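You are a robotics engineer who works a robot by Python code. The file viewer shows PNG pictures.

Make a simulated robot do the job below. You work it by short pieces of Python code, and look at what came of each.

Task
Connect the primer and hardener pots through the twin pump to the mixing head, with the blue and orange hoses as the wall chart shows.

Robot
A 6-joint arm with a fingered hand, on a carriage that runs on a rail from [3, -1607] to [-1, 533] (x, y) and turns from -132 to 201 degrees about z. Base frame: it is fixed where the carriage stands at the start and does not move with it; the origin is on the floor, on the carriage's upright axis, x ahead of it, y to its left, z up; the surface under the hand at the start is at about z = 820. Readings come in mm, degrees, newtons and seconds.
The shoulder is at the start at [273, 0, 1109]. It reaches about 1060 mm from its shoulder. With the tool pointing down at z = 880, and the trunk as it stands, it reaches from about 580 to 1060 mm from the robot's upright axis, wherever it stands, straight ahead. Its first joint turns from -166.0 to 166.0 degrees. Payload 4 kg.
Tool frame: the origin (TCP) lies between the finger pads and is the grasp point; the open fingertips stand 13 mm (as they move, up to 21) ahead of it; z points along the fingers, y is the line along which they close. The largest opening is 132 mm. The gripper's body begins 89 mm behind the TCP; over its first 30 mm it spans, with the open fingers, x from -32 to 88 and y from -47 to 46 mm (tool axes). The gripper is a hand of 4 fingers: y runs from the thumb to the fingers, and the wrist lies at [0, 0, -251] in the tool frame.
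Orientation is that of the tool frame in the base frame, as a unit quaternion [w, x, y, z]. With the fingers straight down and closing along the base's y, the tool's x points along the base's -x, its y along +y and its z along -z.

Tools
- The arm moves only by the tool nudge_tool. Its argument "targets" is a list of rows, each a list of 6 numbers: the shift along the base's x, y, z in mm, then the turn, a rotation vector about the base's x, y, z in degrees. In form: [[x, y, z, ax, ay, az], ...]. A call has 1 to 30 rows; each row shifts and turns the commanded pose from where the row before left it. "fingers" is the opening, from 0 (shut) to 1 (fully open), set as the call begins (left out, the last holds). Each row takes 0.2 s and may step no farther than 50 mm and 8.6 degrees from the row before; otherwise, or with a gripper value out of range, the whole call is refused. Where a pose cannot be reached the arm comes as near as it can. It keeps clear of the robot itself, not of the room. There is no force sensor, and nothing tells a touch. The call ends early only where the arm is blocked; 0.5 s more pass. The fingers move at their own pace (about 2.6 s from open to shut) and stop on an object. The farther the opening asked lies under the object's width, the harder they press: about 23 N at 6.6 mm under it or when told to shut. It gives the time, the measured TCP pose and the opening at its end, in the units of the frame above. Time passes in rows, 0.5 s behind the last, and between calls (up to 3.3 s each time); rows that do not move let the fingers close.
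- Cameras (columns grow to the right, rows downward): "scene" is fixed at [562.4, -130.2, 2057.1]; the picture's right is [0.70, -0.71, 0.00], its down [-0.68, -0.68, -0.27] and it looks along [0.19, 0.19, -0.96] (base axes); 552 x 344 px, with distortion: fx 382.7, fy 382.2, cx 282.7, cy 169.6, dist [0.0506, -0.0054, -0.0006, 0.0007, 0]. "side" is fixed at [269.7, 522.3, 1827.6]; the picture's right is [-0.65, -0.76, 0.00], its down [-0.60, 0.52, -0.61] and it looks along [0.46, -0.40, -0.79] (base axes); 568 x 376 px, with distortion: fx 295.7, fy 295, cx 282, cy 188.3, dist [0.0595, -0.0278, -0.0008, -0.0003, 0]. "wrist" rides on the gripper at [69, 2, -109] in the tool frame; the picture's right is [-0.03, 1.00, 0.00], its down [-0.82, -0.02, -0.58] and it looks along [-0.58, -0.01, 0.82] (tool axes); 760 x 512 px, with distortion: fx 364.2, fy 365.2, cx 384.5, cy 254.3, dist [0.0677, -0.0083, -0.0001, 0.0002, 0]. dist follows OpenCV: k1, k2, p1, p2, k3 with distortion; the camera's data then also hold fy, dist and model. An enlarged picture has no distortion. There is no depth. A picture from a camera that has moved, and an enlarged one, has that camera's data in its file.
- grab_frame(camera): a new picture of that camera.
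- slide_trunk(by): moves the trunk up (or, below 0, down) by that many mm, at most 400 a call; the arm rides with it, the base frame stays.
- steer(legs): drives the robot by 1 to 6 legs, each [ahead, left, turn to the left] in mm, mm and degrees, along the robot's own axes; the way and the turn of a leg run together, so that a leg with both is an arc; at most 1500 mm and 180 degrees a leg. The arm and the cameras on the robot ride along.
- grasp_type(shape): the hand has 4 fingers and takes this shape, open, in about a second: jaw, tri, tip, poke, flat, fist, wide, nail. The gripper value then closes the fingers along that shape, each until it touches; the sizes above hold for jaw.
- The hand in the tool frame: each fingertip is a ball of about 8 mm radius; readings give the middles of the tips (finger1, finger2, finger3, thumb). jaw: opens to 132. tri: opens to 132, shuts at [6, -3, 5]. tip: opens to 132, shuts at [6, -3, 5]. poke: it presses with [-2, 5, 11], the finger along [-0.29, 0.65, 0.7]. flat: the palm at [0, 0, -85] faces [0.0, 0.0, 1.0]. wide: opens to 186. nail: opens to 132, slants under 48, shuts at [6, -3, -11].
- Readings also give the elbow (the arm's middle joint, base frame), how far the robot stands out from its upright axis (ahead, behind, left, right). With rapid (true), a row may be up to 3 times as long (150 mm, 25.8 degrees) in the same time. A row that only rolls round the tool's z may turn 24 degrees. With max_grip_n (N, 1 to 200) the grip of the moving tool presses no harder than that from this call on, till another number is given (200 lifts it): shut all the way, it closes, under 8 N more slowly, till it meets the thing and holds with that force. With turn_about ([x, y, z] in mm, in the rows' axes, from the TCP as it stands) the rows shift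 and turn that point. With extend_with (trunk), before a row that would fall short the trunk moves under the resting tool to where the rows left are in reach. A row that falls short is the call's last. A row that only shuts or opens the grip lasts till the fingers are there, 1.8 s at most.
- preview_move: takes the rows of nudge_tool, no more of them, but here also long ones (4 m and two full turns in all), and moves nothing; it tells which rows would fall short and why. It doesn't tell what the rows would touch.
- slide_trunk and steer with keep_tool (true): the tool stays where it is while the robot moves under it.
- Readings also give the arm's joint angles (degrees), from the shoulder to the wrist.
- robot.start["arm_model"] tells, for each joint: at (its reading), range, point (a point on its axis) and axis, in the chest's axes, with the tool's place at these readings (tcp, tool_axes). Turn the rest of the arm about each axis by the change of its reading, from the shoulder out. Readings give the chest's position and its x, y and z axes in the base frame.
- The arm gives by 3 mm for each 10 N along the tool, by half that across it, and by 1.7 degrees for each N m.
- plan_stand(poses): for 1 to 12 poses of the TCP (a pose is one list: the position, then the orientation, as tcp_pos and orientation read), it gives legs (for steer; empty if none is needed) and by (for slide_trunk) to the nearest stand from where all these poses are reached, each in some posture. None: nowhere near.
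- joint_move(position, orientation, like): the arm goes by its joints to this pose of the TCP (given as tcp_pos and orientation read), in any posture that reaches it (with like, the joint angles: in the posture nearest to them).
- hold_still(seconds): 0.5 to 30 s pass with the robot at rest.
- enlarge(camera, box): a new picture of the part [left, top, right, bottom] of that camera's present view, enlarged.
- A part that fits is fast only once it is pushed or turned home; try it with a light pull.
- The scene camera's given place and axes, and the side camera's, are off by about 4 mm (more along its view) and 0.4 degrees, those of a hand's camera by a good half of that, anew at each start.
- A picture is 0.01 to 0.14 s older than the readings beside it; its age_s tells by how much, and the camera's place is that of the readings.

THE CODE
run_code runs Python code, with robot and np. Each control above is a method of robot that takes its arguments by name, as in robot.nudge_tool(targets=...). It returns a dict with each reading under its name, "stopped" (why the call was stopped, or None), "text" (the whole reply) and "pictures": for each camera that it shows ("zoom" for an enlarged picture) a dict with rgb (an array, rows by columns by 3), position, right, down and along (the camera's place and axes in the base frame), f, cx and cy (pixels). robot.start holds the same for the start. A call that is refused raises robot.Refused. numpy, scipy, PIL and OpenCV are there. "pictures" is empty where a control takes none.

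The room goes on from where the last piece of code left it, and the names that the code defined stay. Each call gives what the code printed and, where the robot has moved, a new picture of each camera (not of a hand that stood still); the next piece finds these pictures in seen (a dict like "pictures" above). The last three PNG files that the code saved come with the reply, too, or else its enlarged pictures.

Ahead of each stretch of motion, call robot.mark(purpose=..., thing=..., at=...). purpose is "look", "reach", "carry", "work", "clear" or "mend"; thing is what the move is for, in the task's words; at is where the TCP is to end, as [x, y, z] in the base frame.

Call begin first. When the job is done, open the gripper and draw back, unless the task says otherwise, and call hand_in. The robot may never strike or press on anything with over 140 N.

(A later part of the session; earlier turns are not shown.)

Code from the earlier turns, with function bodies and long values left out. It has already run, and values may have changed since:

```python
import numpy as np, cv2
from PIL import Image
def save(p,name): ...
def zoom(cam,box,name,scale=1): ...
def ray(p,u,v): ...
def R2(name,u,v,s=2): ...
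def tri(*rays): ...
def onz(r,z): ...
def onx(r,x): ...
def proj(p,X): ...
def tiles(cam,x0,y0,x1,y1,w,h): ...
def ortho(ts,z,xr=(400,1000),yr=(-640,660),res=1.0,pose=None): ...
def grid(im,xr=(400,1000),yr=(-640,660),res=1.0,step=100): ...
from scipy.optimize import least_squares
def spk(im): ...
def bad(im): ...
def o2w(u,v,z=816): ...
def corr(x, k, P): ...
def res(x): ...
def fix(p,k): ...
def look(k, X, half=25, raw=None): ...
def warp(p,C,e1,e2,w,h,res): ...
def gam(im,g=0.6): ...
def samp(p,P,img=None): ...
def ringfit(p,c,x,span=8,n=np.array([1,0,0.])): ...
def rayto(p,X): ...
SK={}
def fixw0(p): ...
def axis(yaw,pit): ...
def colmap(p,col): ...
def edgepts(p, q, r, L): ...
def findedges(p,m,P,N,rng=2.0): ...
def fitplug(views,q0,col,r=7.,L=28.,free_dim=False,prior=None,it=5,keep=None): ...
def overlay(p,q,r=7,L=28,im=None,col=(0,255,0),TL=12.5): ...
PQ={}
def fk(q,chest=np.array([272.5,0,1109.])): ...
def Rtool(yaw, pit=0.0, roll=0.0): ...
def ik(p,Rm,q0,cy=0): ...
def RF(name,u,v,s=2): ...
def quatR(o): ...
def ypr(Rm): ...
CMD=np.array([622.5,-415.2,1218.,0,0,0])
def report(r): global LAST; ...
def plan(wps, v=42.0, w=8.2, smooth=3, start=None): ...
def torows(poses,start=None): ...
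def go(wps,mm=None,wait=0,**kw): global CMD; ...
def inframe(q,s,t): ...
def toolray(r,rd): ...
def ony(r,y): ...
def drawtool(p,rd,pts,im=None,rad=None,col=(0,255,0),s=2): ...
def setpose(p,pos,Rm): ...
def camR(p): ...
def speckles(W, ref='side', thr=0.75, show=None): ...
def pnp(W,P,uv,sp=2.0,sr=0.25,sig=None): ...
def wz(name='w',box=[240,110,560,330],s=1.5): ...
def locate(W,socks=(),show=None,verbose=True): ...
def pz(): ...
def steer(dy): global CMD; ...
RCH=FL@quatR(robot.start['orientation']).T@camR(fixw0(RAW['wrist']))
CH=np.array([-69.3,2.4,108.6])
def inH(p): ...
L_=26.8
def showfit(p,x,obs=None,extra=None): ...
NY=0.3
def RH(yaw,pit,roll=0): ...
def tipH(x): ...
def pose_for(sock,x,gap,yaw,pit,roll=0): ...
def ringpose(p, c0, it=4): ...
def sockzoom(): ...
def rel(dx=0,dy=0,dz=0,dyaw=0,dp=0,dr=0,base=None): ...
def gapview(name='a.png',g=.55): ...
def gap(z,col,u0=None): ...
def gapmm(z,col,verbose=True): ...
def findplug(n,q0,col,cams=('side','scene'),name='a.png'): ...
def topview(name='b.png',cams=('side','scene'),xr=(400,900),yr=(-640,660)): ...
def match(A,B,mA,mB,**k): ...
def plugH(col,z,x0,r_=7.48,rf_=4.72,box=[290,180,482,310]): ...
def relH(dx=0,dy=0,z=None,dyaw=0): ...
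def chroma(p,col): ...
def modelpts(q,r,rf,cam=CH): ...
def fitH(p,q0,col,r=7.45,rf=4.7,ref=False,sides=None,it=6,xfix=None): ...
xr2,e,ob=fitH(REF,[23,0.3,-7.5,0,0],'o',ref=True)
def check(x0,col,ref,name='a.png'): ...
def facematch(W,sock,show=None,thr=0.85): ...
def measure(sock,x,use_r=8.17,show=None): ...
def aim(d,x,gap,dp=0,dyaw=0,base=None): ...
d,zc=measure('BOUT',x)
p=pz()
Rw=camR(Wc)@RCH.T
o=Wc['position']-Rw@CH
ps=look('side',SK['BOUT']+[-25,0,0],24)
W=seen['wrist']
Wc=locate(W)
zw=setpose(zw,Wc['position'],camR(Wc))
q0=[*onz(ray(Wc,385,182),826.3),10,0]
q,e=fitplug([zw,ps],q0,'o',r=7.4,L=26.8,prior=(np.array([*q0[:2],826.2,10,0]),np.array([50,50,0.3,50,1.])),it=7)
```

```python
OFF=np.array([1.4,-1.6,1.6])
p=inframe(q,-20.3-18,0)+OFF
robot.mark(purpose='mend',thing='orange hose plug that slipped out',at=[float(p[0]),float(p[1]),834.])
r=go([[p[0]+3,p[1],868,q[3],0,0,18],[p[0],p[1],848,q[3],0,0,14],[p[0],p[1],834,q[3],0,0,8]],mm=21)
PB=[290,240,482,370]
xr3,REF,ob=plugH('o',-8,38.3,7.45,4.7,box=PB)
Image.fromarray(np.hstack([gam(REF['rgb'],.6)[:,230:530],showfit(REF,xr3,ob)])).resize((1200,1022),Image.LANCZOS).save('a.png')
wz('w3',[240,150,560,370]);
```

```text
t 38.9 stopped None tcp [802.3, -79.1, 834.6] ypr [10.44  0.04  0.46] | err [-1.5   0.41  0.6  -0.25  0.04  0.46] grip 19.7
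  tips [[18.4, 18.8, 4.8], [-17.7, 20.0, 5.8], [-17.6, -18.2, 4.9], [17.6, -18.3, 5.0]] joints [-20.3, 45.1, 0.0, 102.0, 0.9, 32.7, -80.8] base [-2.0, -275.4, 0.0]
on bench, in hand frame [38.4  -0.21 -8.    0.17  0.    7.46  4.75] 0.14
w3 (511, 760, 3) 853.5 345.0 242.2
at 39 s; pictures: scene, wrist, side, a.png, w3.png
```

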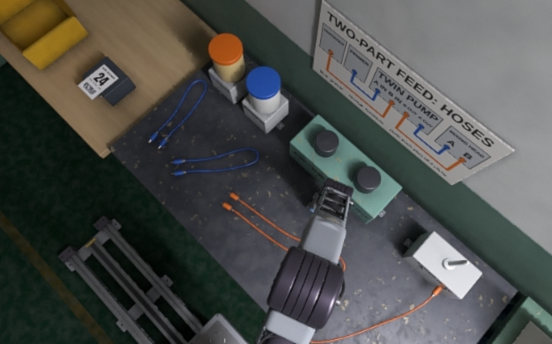

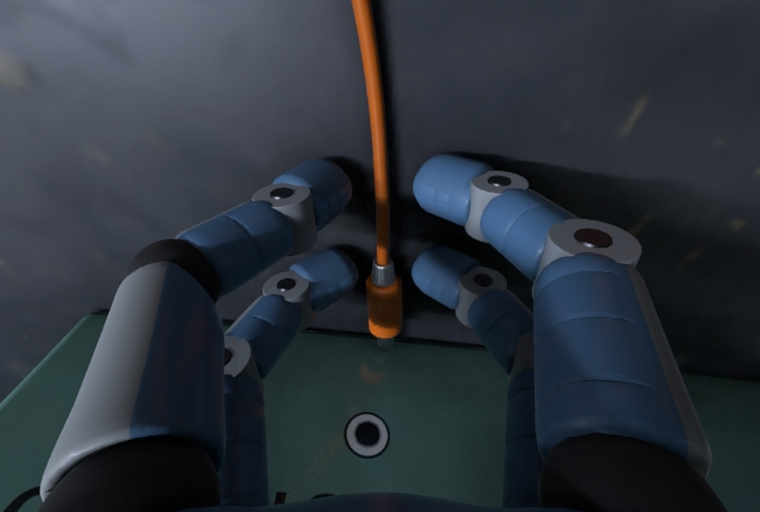

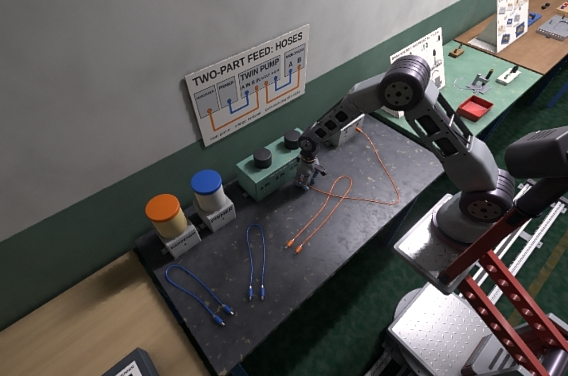

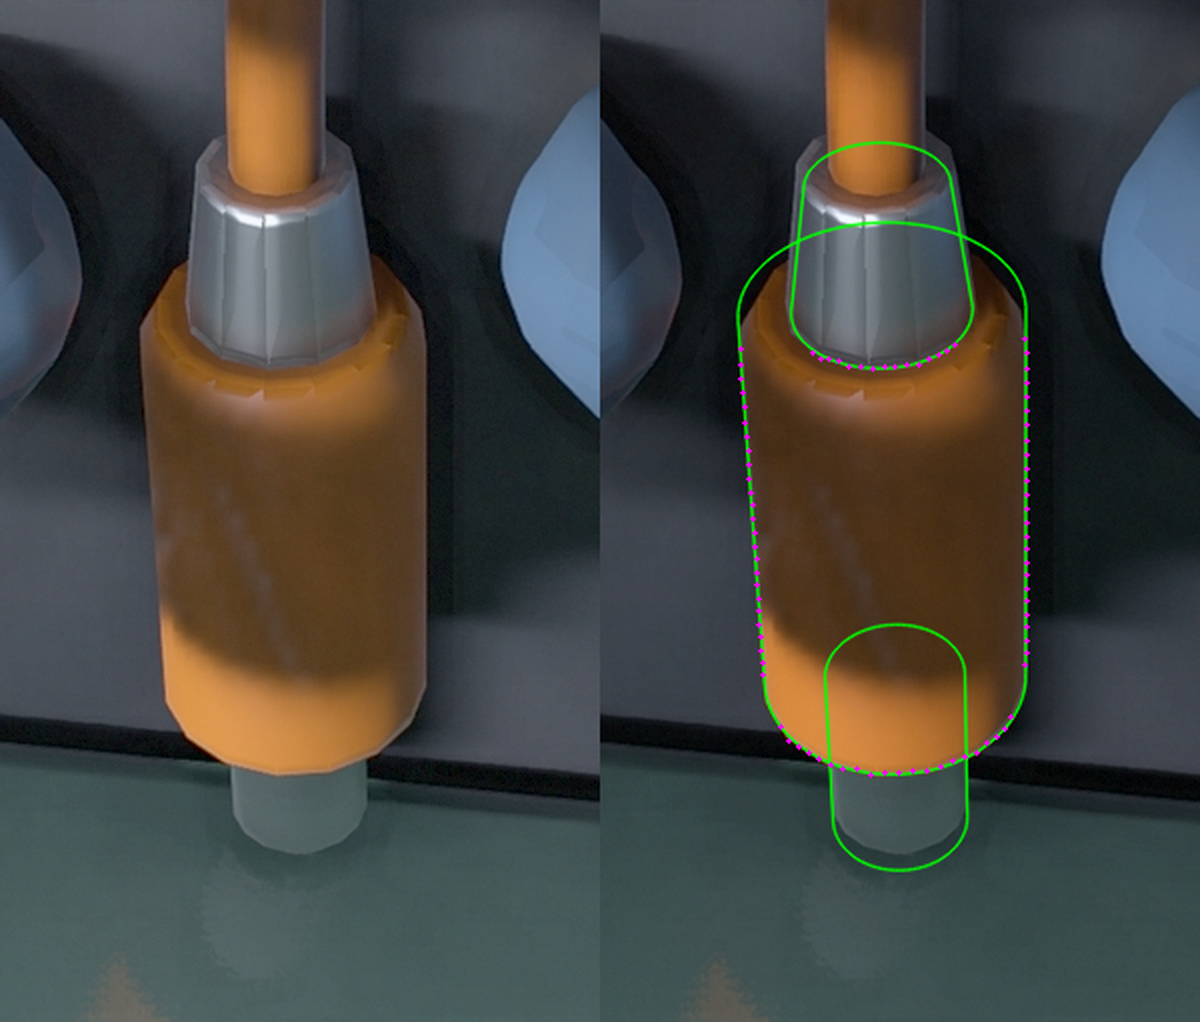

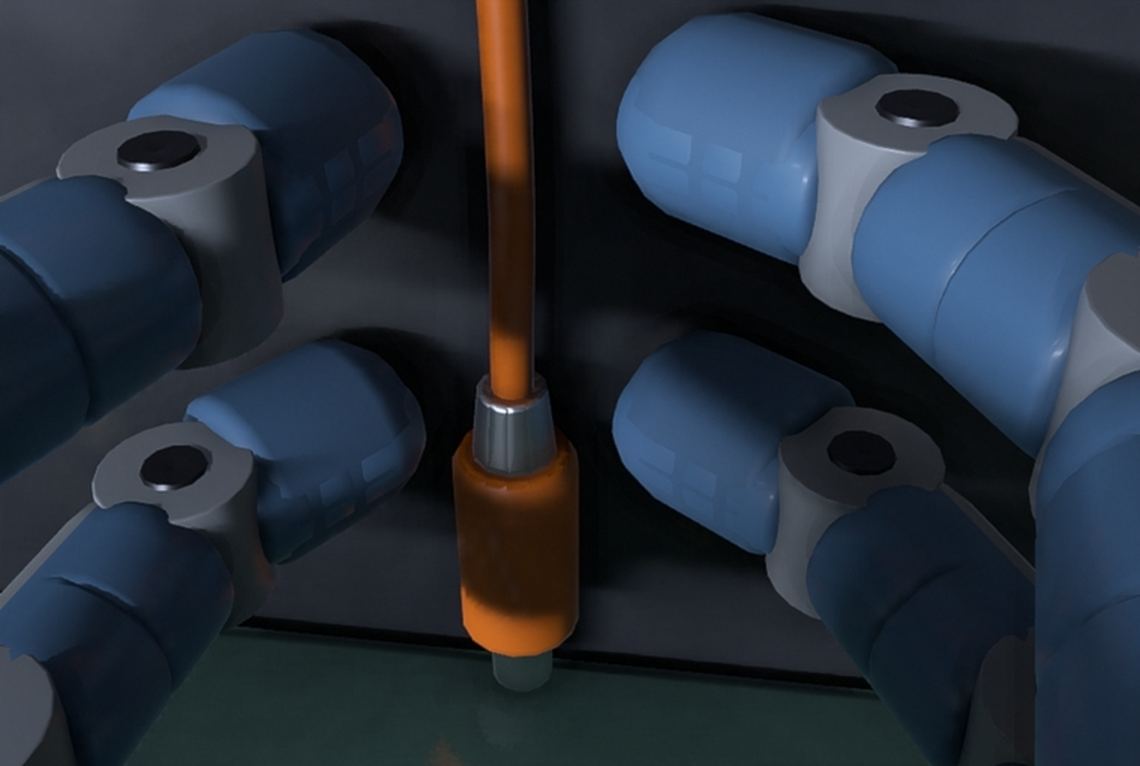

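```python
W=seen['wrist']
zz=robot.enlarge(camera='wrist',box=[275,372,467,502])['pictures']['zoom']; zz=setpose(zz,W['position'],camR(W))
c,rr,n=ringpose(zz,SK['BOUT']); Ps=[];Us=[]
for ref in ('side','scene','wrist'):
    P_,uv_=speckles(W,ref); Ps.append(P_);Us.append(uv_)
Ps.append(np.repeat(SK['BOUT'][None],6,0)); Us.append(np.repeat(proj(W,c),6,0))
Wc,dx,sd,e=pnp(W,np.vstack(Ps),np.vstack(Us)); print([len(a) for a in Ps],dx,sd,e)
c2,r2,n=ringpose(setpose(zz,Wc['position'],camR(Wc)),SK['BOUT']); print(r2)
Rw=camR(Wc)@RCH.T; print('tcp map',Wc['position']-Rw@CH,'ring',c2+(Wc['position']-c2)*8.145/r2-Rw@CH,'cmd',CMD[:3])
```

```text
[5, 3, 3, 6] [-0.65  2.31 -0.31 -0.06  0.29 -0.04] [0.38 0.27 0.25 0.08 0.16 0.07] 0.5060685753393738
8.125986968826872
tcp map [802.74 -77.83 834.03] ring [802.43 -77.87 834.2 ] cmd [803.8  -79.51 834.  ]
at 39 s; pictures: 227_zoom.png
```

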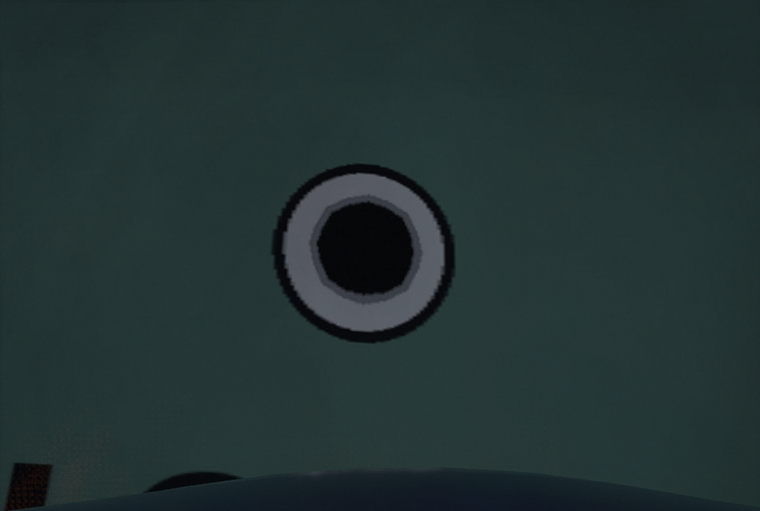

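```python
r=go([],mm=1.5,wait=5)
def pz(): return robot.enlarge(camera='wrist',box=PB)['pictures']['zoom']
G=pz()
Image.fromarray(np.hstack([gam(REF['rgb'],.6)[:,230:530],gam(G['rgb'],.6)[:,230:530]])).resize((1200,1022),Image.LANCZOS).save('a.png')
wz('w3',[240,150,560,370]);
```

```text
t 40.4 stopped None tcp [802.7, -79.3, 835.0] ypr [10.44 -0.07  0.47] | err [-1.1   0.21  1.   -0.25 -0.07  0.47] grip 0.1
  tips [[18.0, 7.5, 6.5], [-18.2, 8.8, 5.5], [-17.3, -9.0, 5.2], [17.3, -7.2, 6.0]] joints [-20.3, 45.1, 0.0, 101.9, 0.9, 32.9, -80.9] base [-2.0, -275.4, 0.0]
w3 (511, 760, 3) 853.5 345.0 242.2
at 41 s; pictures: scene, wrist, side, a.png, w3.png
```

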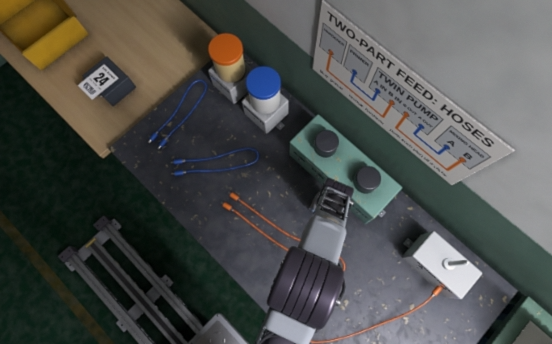

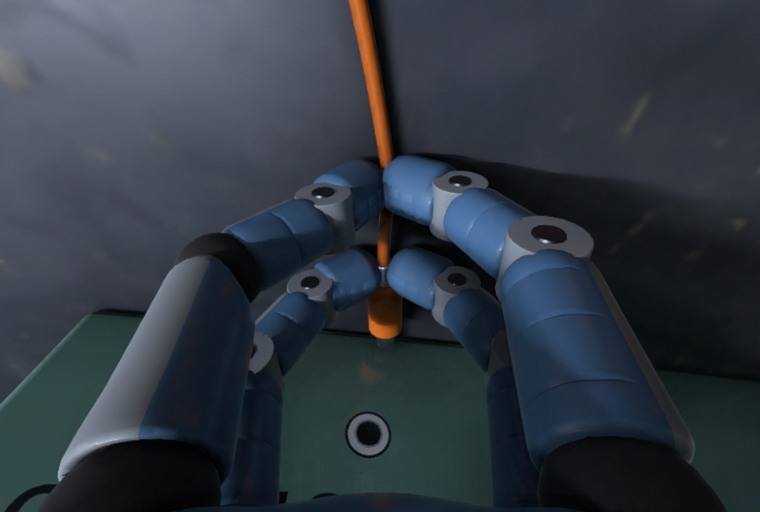

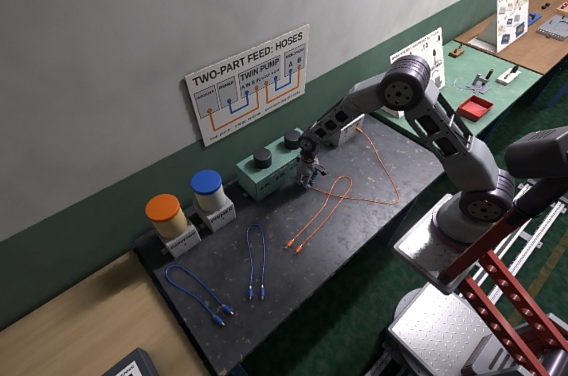

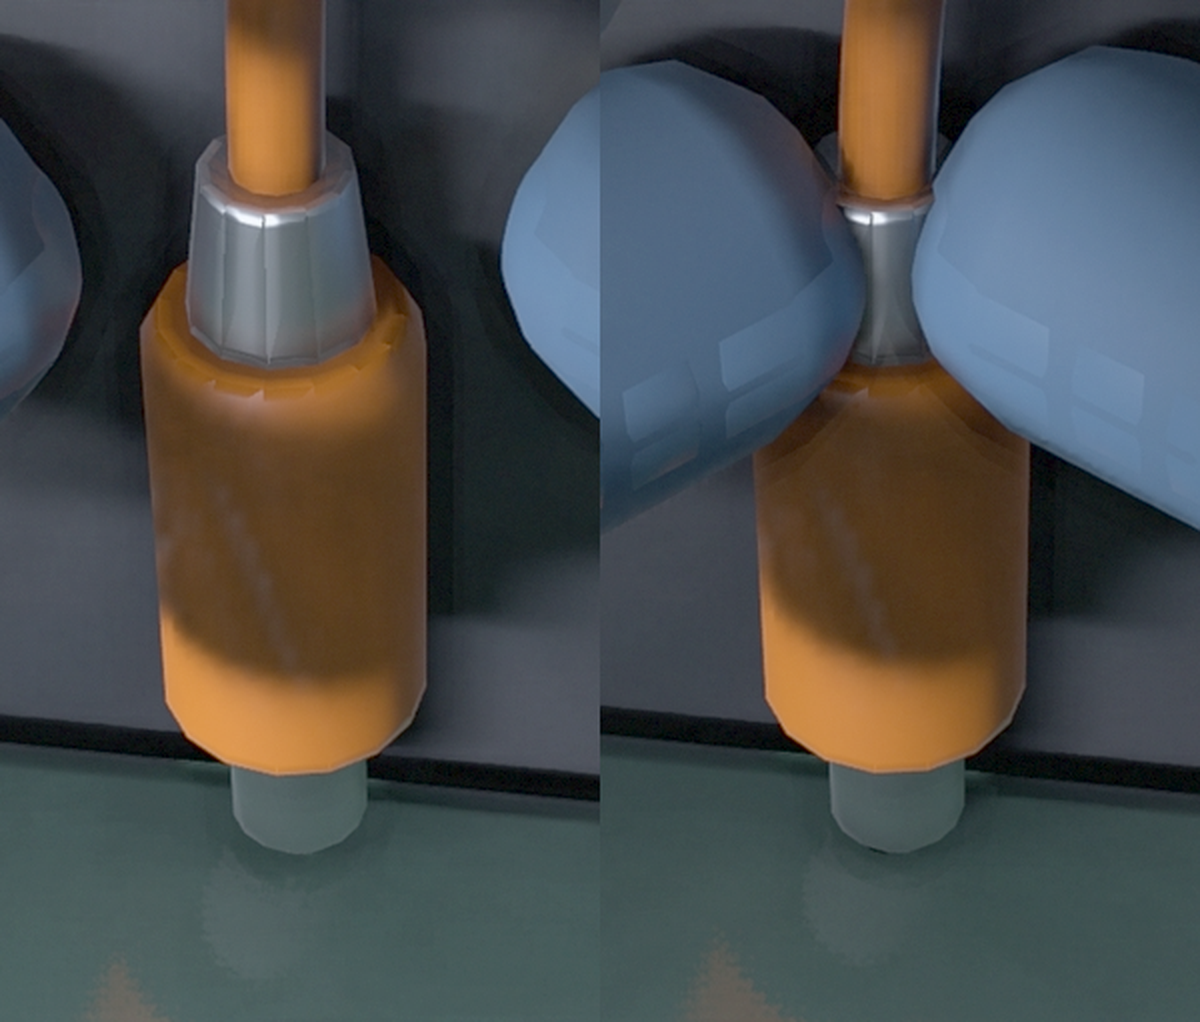

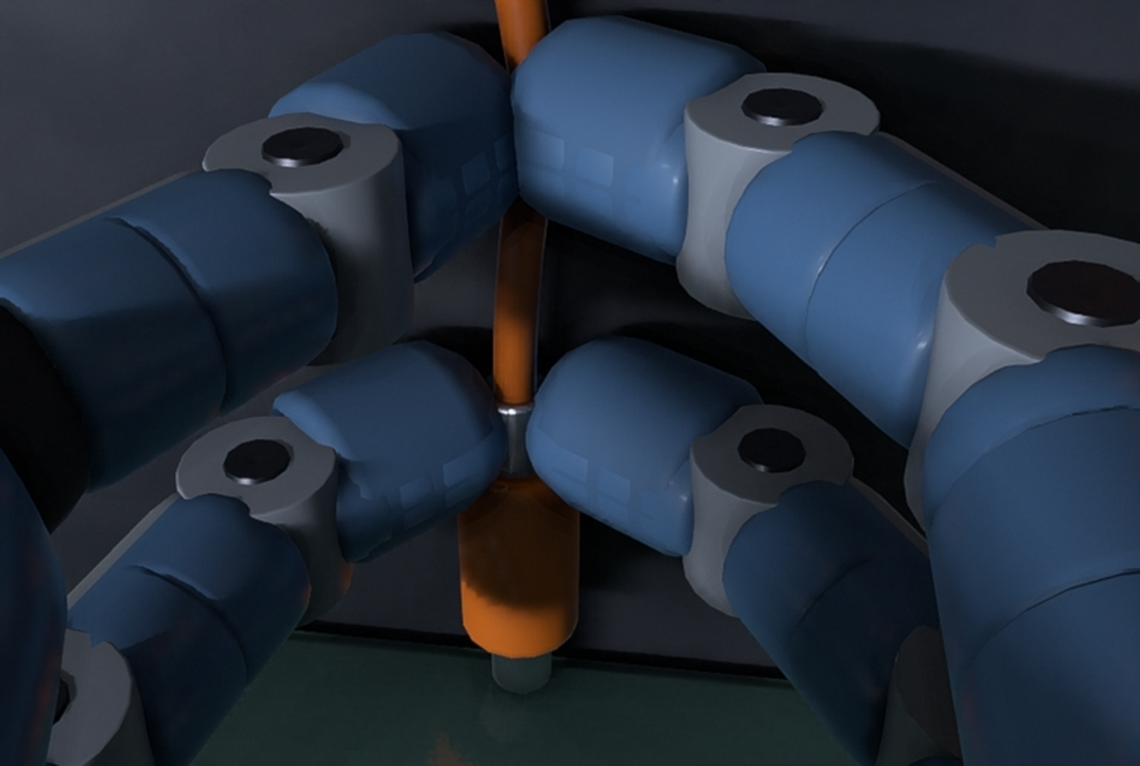

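```python
robot.mark(purpose='carry',thing='orange hose plug to pump B OUT',at=[815.,-75.,879.])
r=go([relH(-9,1,850,-4)+[7]],smooth=2)
G2=pz()
Image.fromarray(np.hstack([gam(G['rgb'],.6)[:,230:530],gam(G2['rgb'],.6)[:,230:530]])).resize((1200,1022),Image.LANCZOS).save('a.png')
wz('w3',[240,150,560,370]);
ps=look('side',np.array([825,-75,845.]),24); Image.fromarray(gam(ps['rgb'],.6)).resize((1136,754),Image.LANCZOS).save('b.png')
```

```text
t 41.9 stopped None tcp [792.4, -79.1, 849.0] ypr [7.   0.13 0.22] | err [-2.37  1.1  -1.    0.3   0.13  0.22] grip 0.1
  tips [[17.8, 6.5, 6.6], [-18.2, 8.8, 5.5], [-18.2, -9.4, 5.4], [17.4, -6.2, 5.0]] joints [-20.8, 42.9, 0.0, 103.9, 0.5, 33.1, -76.5] base [-1.9, -275.4, 0.0]
w3 (511, 760, 3) 853.5 345.0 242.2
at 42 s; pictures: scene, wrist, side, a.png, w3.png, b.png
```

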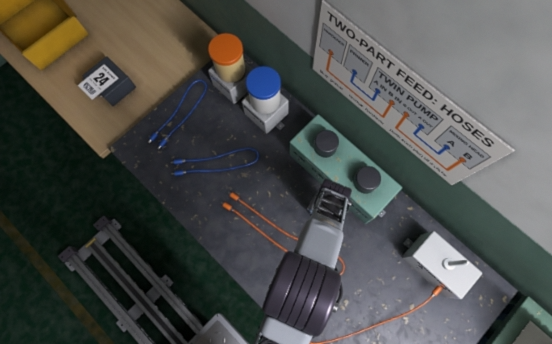

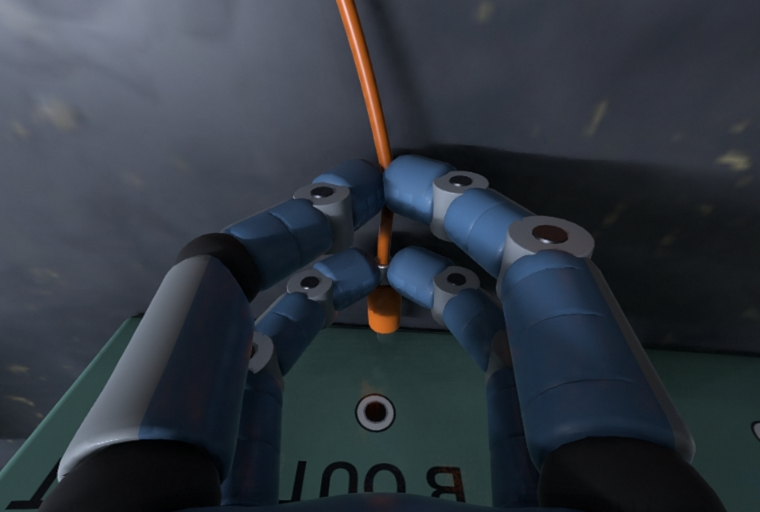

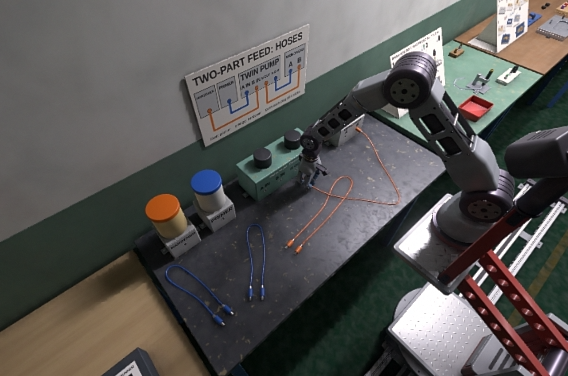

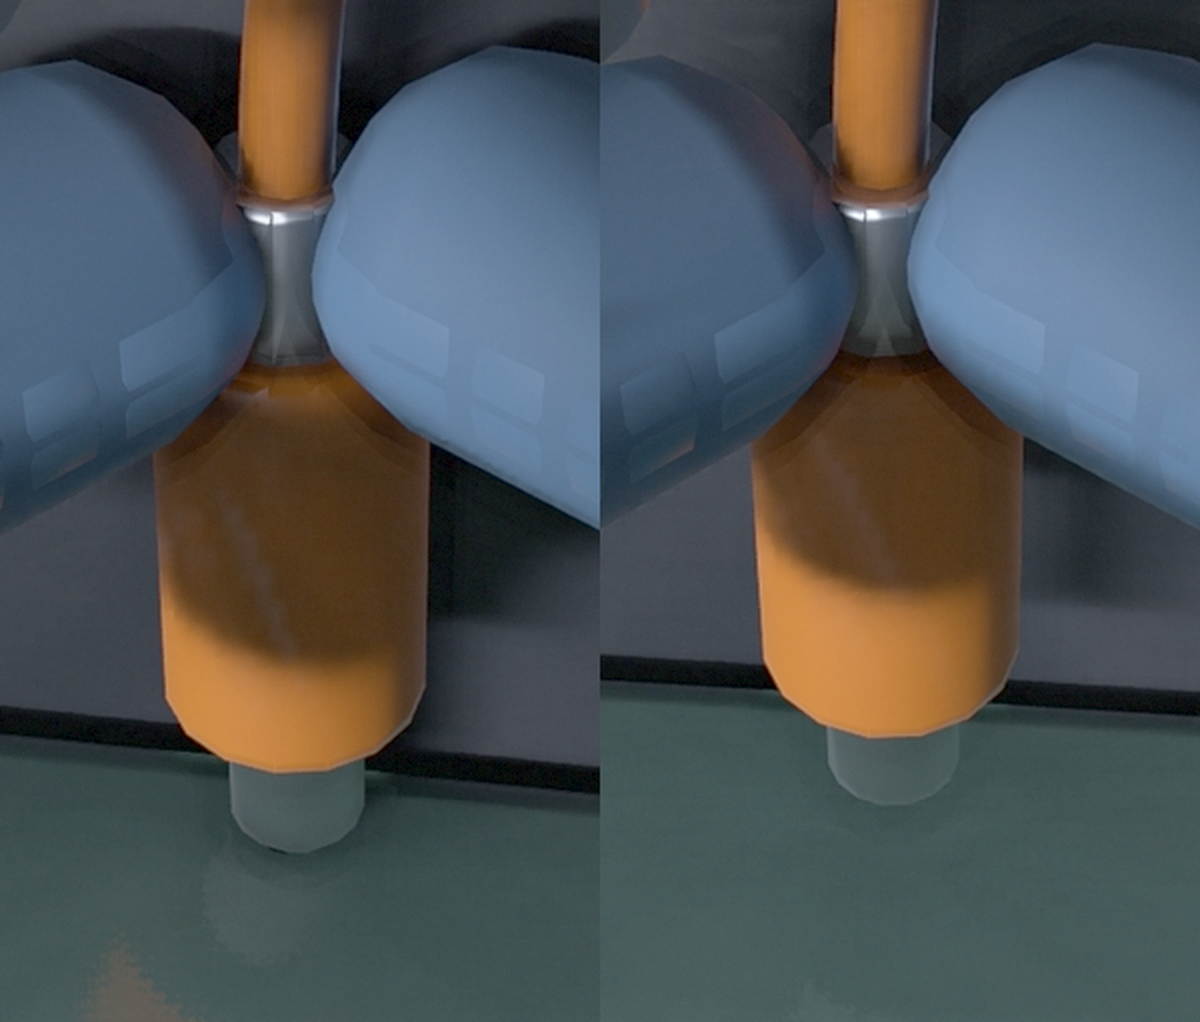

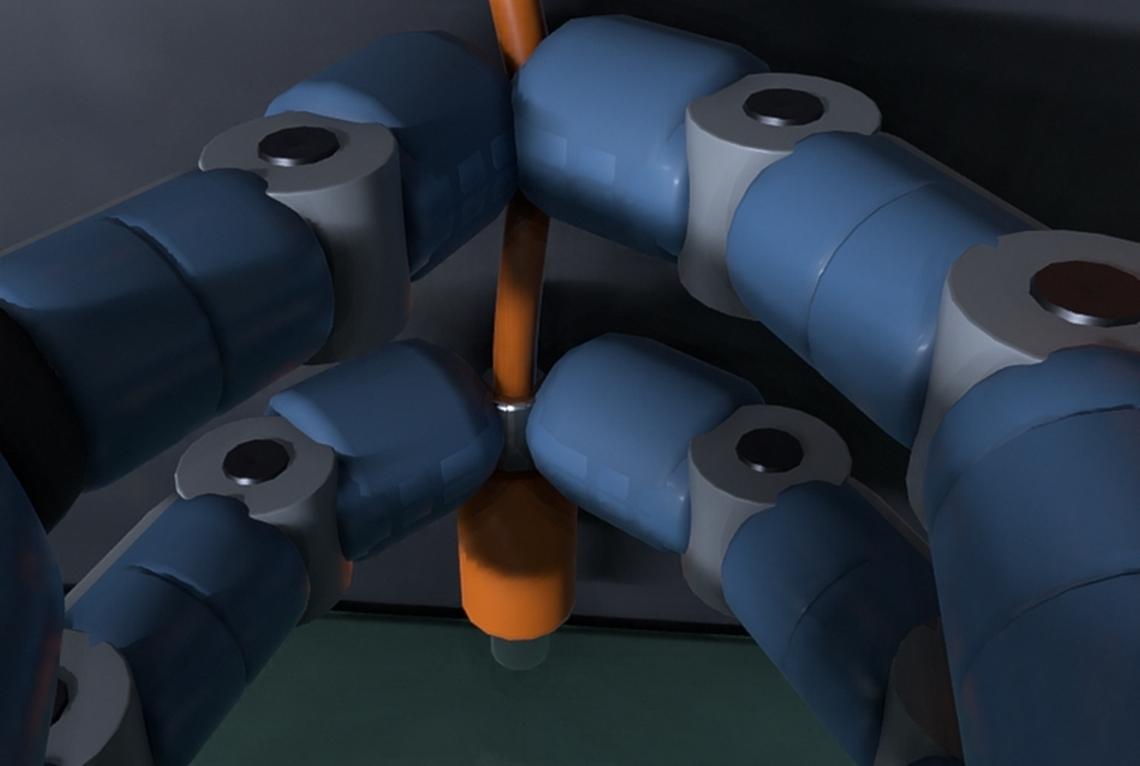

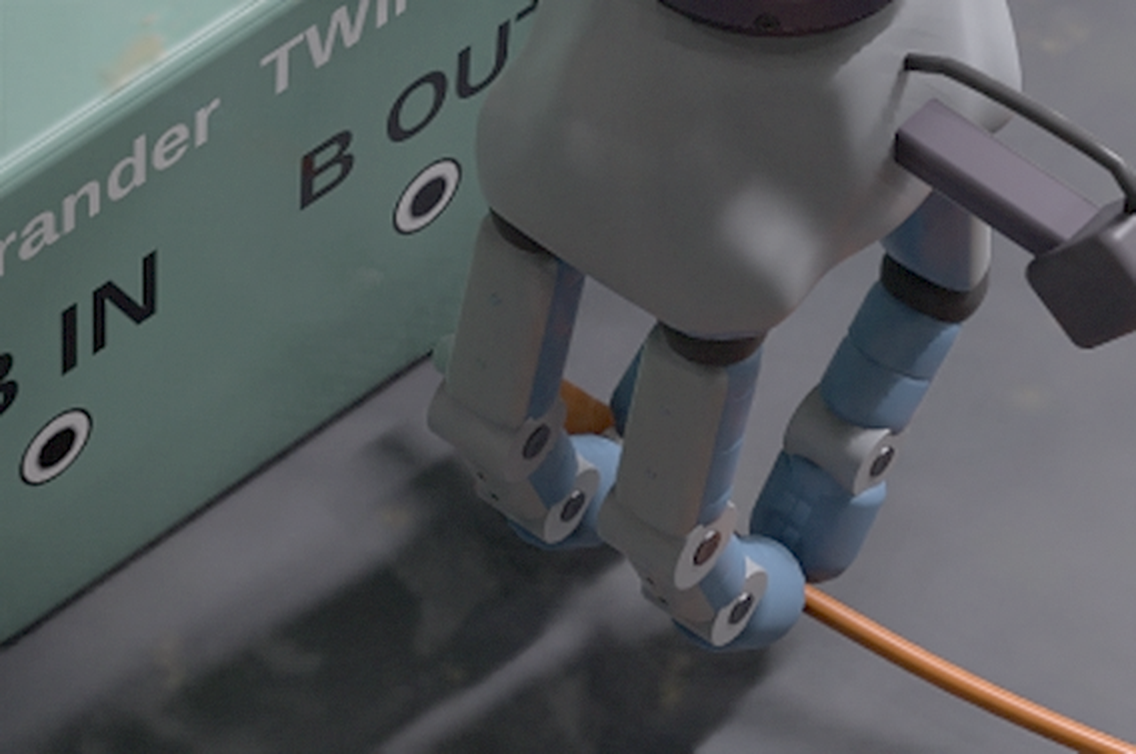

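```python
SP=-20.4
def mp2(q,cal):
    # q: centre, yaw, pitch, side radius; cal: radius of the ferrule's foot, place of its rear end
    C=np.array(q[:3]); a=axis(q[3],q[4]); r=q[5]; v=CH-C; w=v-a*(v@a); D=np.linalg.norm(w); w/=D; n=np.cross(a,w)
    ca=r/D; sa=np.sqrt(1-ca*ca); P=[];N=[];Tn=[];tag=[]
    for sg in (1,-1):
        d=w*ca+sg*n*sa
        for s in np.linspace(-1,12.5,16): P.append(C+a*s+r*d); N.append(d); Tn.append(a); tag.append(0)
    for k,(s,rr,ha,sg,m) in enumerate([(L_/2,7.45,60,1,21),(-L_/2,cal[0],22,-1,7),(cal[1],2.5,30,1,7)]):
        for t in np.radians(np.linspace(-ha,ha,m)):
            d=np.cos(t)*w+np.sin(t)*n; P.append(C+a*s+rr*d); N.append(sg*a); Tn.append(np.cross(a,d)); tag.append(k+1)
    return np.array(P),np.array(N),np.array(Tn),np.array(tag)
def fit2(p,q0,col,cal=(4.75,-22.5),ref=False,xp=None,it=7,first=3.0):
    p=inH(p); m=chroma(p,col); x=np.r_[q0[:5],7.45,cal].astype(float); x0=x.copy()
    for i in range(it):
        P,N,Tn,tag=mp2(x,x[6:]); uv,st=findedges(p,m,P,N,[first,2,1.5,1,0.8,0.6,0.6,0.6][i]); ok=st>0.1*np.median(st)
        def rs(y):
            P,N,Tn,t=mp2(y,y[6:]); a=proj(p,P); tt=proj(p,P+0.1*Tn)-a
            nn=np.stack([-tt[:,1],tt[:,0]],1); nn/=np.linalg.norm(nn,axis=1)[:,None]
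            e=(((uv-a)*nn).sum(1)/np.where(t==0,1.2,1.0))[ok]
            if ref: pr=[(y[2]-x0[2])/.001,(y[4]-x0[4])/.001]
            else: pr=[(y[0]+SP*axis(y[3],y[4])[0]-xp)/.001,(y[6]-x0[6])/.001,(y[7]-x0[7])/.001]
            return np.r_[e,pr]
        S=least_squares(rs,x,loss='soft_l1'); x=S.x
    ee=S.fun[:ok.sum()]; return x,[round(float(np.median(ee[tag[ok]==k])),1) for k in range(4) if (tag[ok]==k).any()],(uv[ok],tag[ok])
xr3,e,ob=fit2(REF,[38.3,0,-7.8,0,0],'o',ref=True); print('ref',xr3,e); ims=[showfit(REF,xr3,ob)]
x=xr3
for g_ in (G,G2):
    x,e,ob=fit2(g_,x,'o',xr3[6:],xp=xr3[0]+SP); print(x,e,tipH(x)); ims.append(showfit(g_,x,ob))
def check(x0,col,ref,name='a.png',xp=None):
    p=pz(); x,e,ob=fit2(p,x0,col,ref[6:],xp=ref[0]+SP if xp is None else xp); print('plug in hand',x[:6],e,'tip',tipH(x),'pinch z %.2f'%(x[2]+SP*axis(x[3],x[4])[2]))
    z=robot.enlarge(camera='wrist',box=[290,270,482,400])['pictures']['zoom']
    Image.fromarray(np.hstack([gam(z['rgb'],.6)[:,230:530],showfit(p,x,ob)])).resize((1200,1022),Image.LANCZOS).save(name); return x
def sockzoom(): return robot.enlarge(camera='wrist',box=[290,295,482,425])['pictures']['zoom']
Image.fromarray(np.hstack(ims)).resize((1350,766),Image.LANCZOS).save('c.png')
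b=pose_for('BOUT',x,9,NY-x[3],-x[4]); b[:3]=np.array(b[:3])+OFF; print(np.array(b))
if abs(x[4])<8 and abs(x[3])<4:
    r=go([b+[12]])
    x=check(x,'o',xr3); d,zc=measure('BOUT',x,use_r=8.14)
```

```text
ref [ 38.16  -0.18  -7.8    0.07   0.     7.45   4.83 -21.4 ] [-0.0, 0.0, -0.1, -0.0]
[ 38.16  -0.03  -7.95  -0.64   0.01   7.43   4.83 -21.4 ] [-0.0, -0.1, 0.2, 0.1] [63.56 -0.31 -7.94]
[ 38.11  -0.3   -9.95  -0.36  -3.98   7.43   4.83 -21.4 ] [-0.0, -0.0, 0.5, -0.1] [ 63.45  -0.46 -11.72]
[794.66 -75.72 877.55   0.66   3.98   0.  ]
t 43.3 stopped None tcp [794.9, -74.6, 877.8] ypr [0.9  4.02 0.43] | err [0.24 1.12 0.25 0.24 0.04 0.43] grip 0.1
  tips [[17.8, 6.5, 6.6], [-18.2, 8.8, 5.5], [-18.2, -9.4, 5.4], [18.3, -6.0, 5.8]] joints [-21.7, 38.8, 0.0, 106.7, -2.0, 30.7, -67.3] base [-2.0, -275.4, 0.0]
plug in hand [ 38.09  -0.37 -10.02  -0.62  -4.76   7.41] [-0.0, 0.1, -3.7, 2.0] tip [ 63.4   -0.64 -12.12] pinch z -8.32
n [9, 10, 4, 15, 1] dx [-1.74  1.75 -1.09  0.06  0.02  0.15] sd [0.39 0.2  0.27 0.05 0.14 0.05] res 0.32 ring r 8.151 60 [0.   0.25 0.16]
map  tcp [793.77 -73.58 876.51] cmd-tcp [ 0.88 -2.13  1.03] tip-socket [-8.48  0.45  0.2 ] plug yaw 0.0 pitch -0.6
ring tcp [793.97 -73.58 876.37] cmd-tcp [ 0.69 -2.13  1.18] tip-socket [-8.28  0.45  0.05] plug yaw 0.0 pitch -0.6
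at 43 s; pictures: scene, wrist, side, c.png, a.png
```

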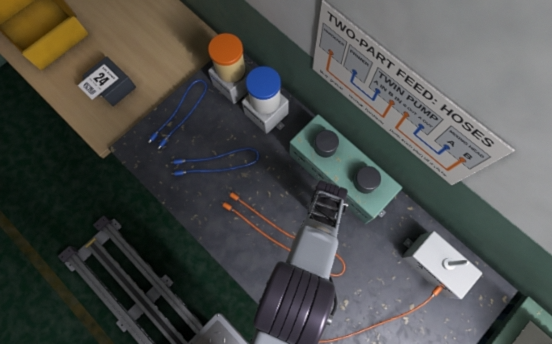

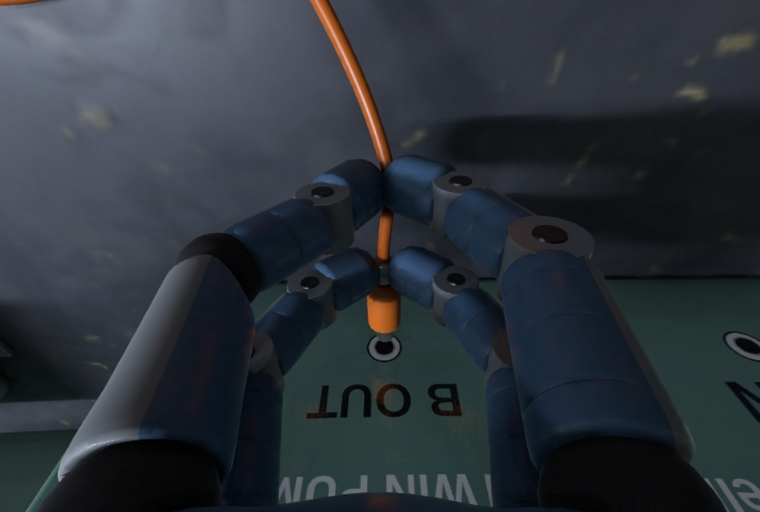

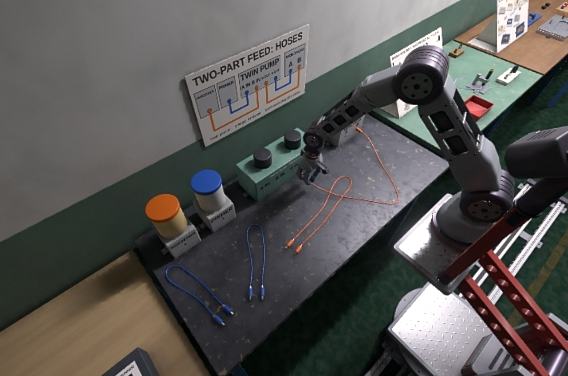

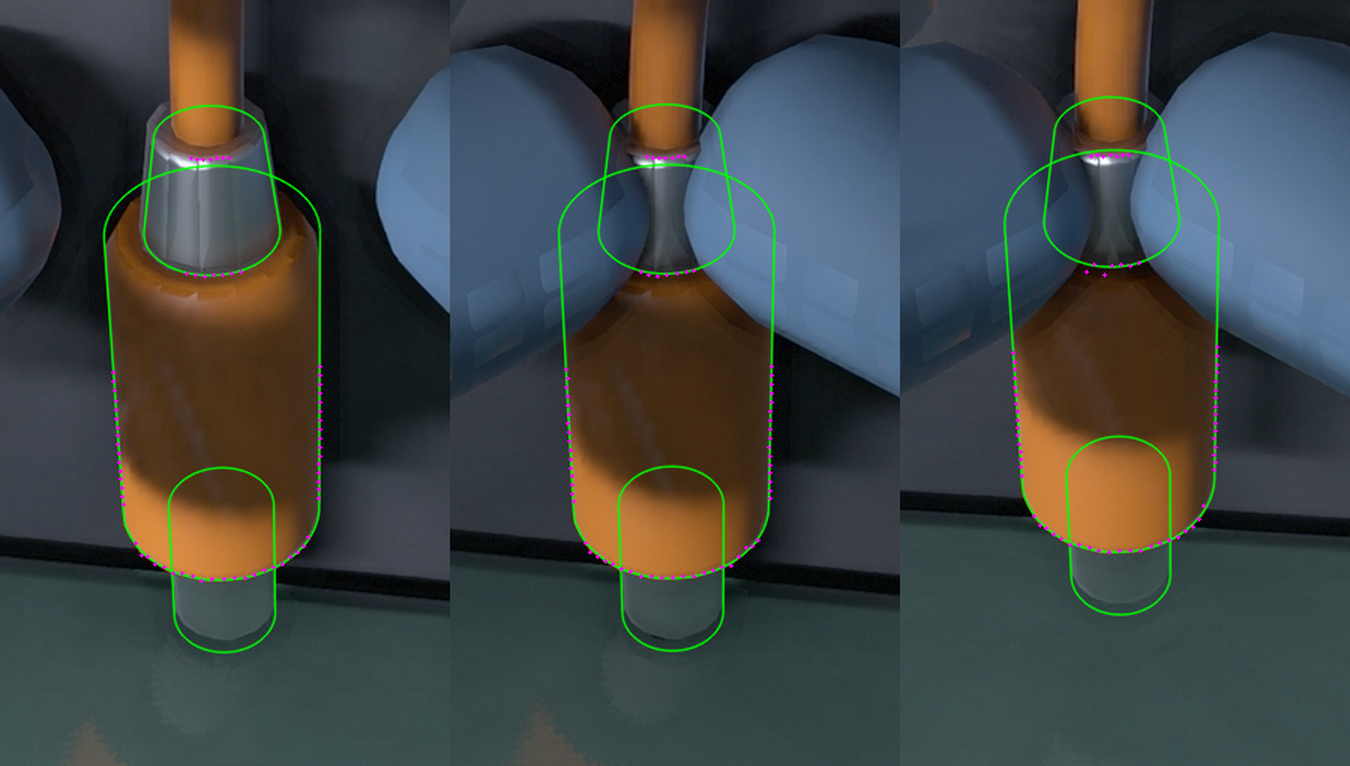

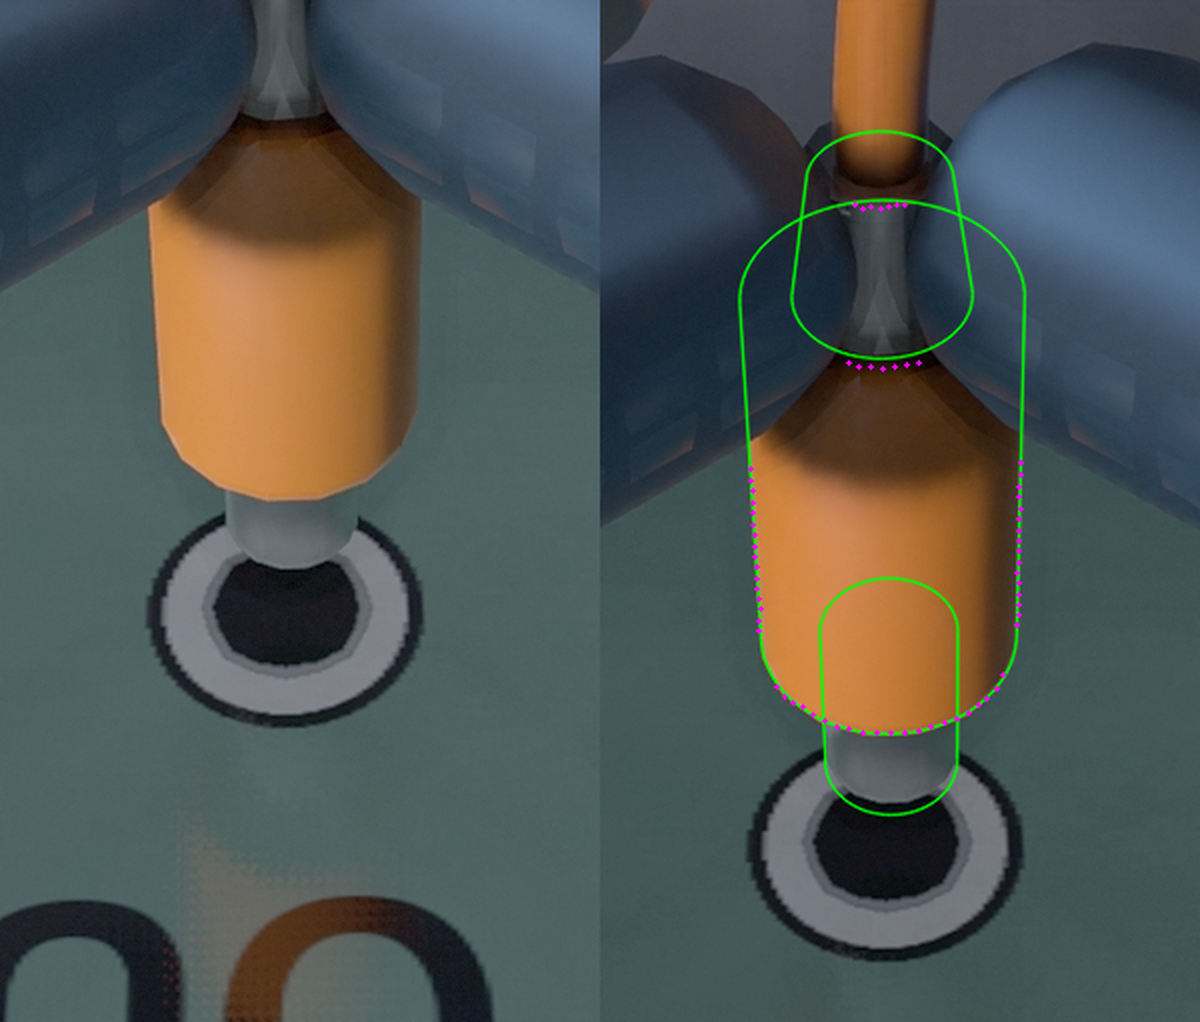

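```python
d=np.array([-8.4,0.4,0.12])
robot.mark(purpose='work',thing='orange hose plug into pump B OUT',at=[816.,-75.,878.])
r=go([aim(d,x,4)+[5],aim(d,x,-4)+[4]],smooth=2)
x=check(x,'o',xr3); d,zc=measure('BOUT',x,use_r=8.14)
```

```text
t 44.5 stopped None tcp [806.7, -75.6, 876.6] ypr [0.79 3.79 0.43] | err [-0.36  0.45 -0.83  0.13 -0.19  0.43] grip 0.1
  tips [[17.8, 6.5, 6.6], [-18.2, 8.8, 5.5], [-18.2, -9.4, 5.4], [17.7, -4.4, 6.1]] joints [-21.2, 39.8, 0.0, 104.6, -1.9, 31.8, -67.9] base [-2.0, -275.4, 0.0]
plug in hand [38.13 -0.31 -9.79 -0.32 -3.28  7.43] [0.0, 0.1, -3.6, 1.5] tip [ 63.48  -0.45 -11.25] pinch z -8.63
n [8, 10, 4, 19, 1] dx [-1.66  2.18 -1.31 -0.12 -0.13 -0.01] sd [0.39 0.19 0.26 0.04 0.15 0.06] res 0.38 ring r 8.132 49 [0.   0.19 0.24]
map  tcp [804.9  -74.02 875.56] cmd-tcp [ 2.16 -2.03  1.87] tip-socket [2.66 0.07 0.02] plug yaw 0.2 pitch 0.8
ring tcp [804.76 -74.02 875.67] cmd-tcp [ 2.3  -2.03  1.76] tip-socket [2.53 0.08 0.12] plug yaw 0.2 pitch 0.8
at 44 s; pictures: scene, wrist, side, a.png
```

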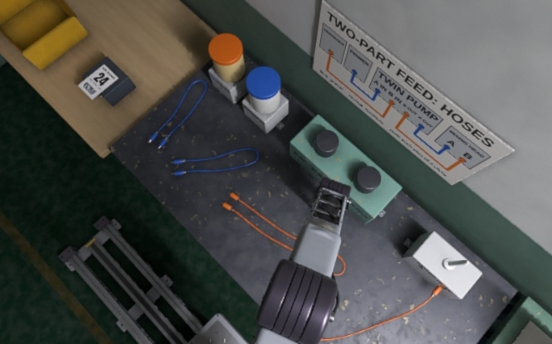

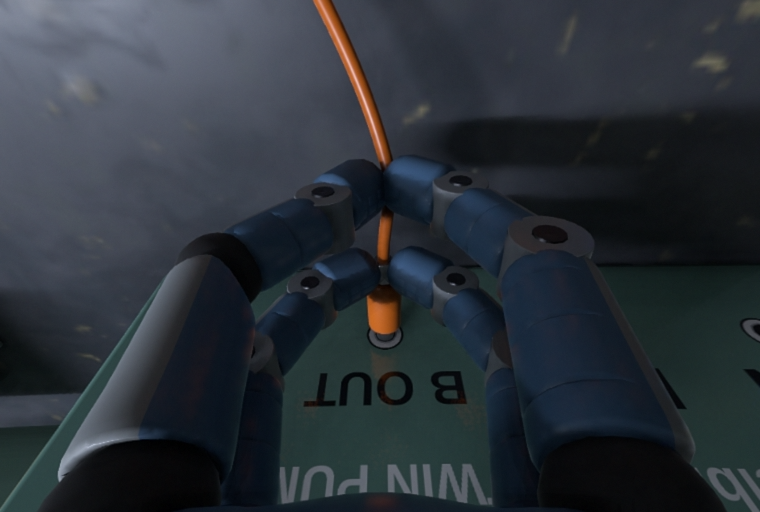

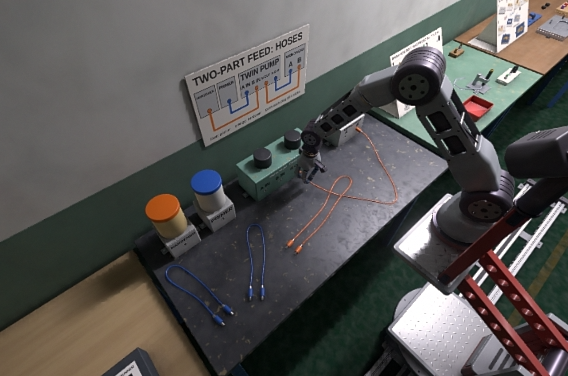

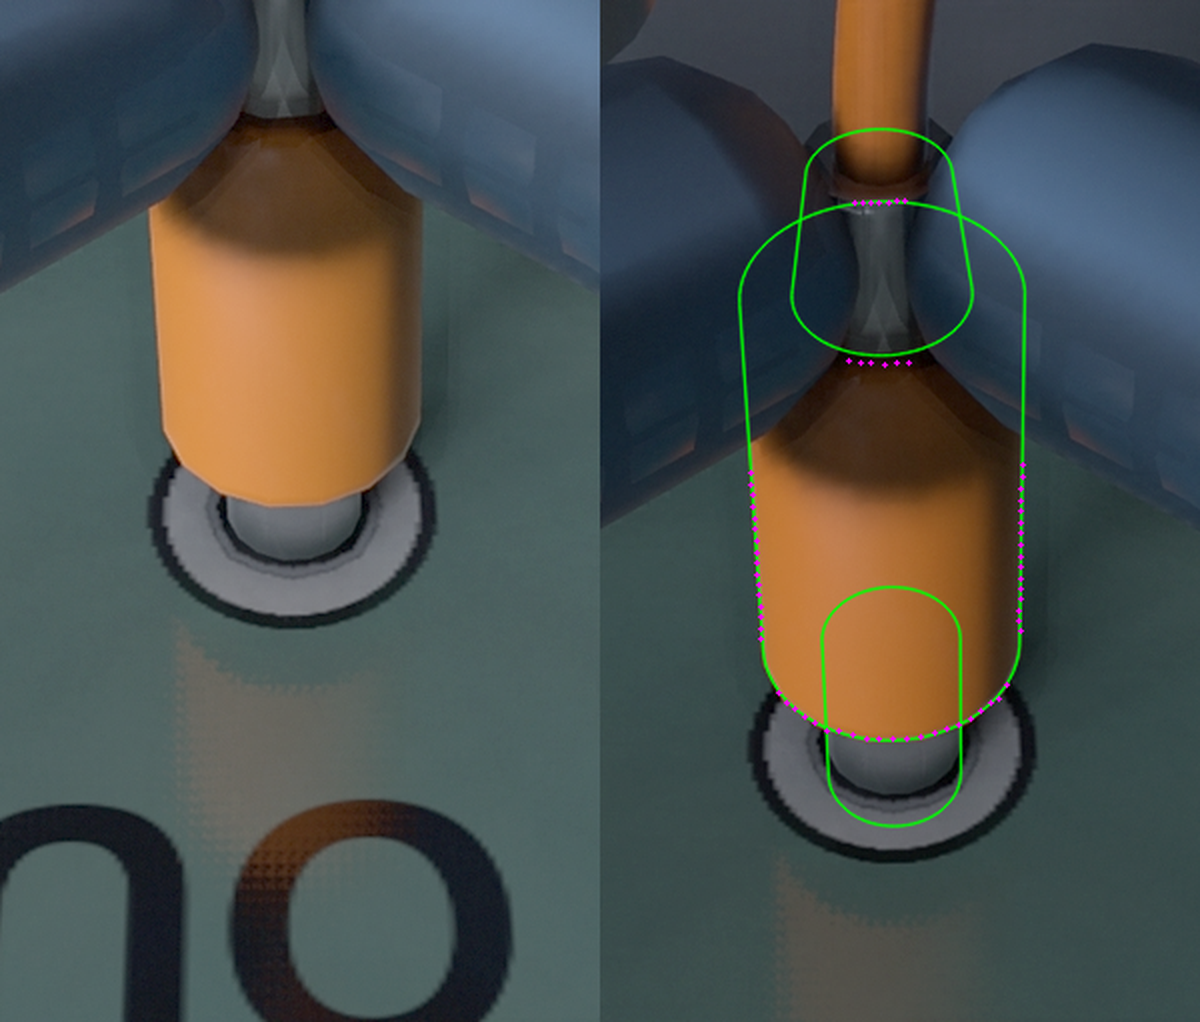

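```python
r=go([rel(3,0,0.7)+[3],rel(12.5,0,0.9)+[4]],smooth=2)
def gapview(name='a.png',g=.55):
    z=robot.enlarge(camera='wrist',box=[306,258,462,363])['pictures']['zoom']
    Image.fromarray(gam(z['rgb'],g)).resize((1140,767),Image.LANCZOS).save(name); return z
z=gapview()
x=check(x,'o',xr3,name='b.png'); d,zc=measure('BOUT',x,use_r=None)
```

```text
t 46.0 stopped None tcp [815.1, -74.6, 877.7] ypr [0.8  3.56 0.2 ] | err [-4.46  1.39 -0.63  0.14 -0.42  0.2 ] grip 0.1
  tips [[17.4, 5.7, 4.9], [-18.2, 8.5, 4.2], [-17.3, -9.2, 5.4], [18.1, -4.4, 5.0]] joints [-20.9, 40.7, 0.0, 102.5, -1.7, 33.4, -68.3] base [-2.0, -275.4, 0.0]
plug in hand [ 38.12  -0.49 -10.49  -0.72  -3.73   7.47] [-0.0, 0.0, -3.8, 0.7] tip [ 63.46  -0.81 -12.15] pinch z -9.17
n [8, 9, 4, 28, 1] dx [-1.16  1.91 -1.82 -0.02 -0.11  0.1 ] sd [0.35 0.16 0.22 0.04 0.13 0.06] res 0.41 ring r 8.147 40 [0.   0.19 0.12]
map  tcp [814.23 -73.57 876.62] cmd-tcp [ 5.33 -2.42  1.7 ] tip-socket [11.99  0.11 -0.07] plug yaw -0.2 pitch 0.1
at 46 s; pictures: scene, wrist, side, a.png, b.png
```

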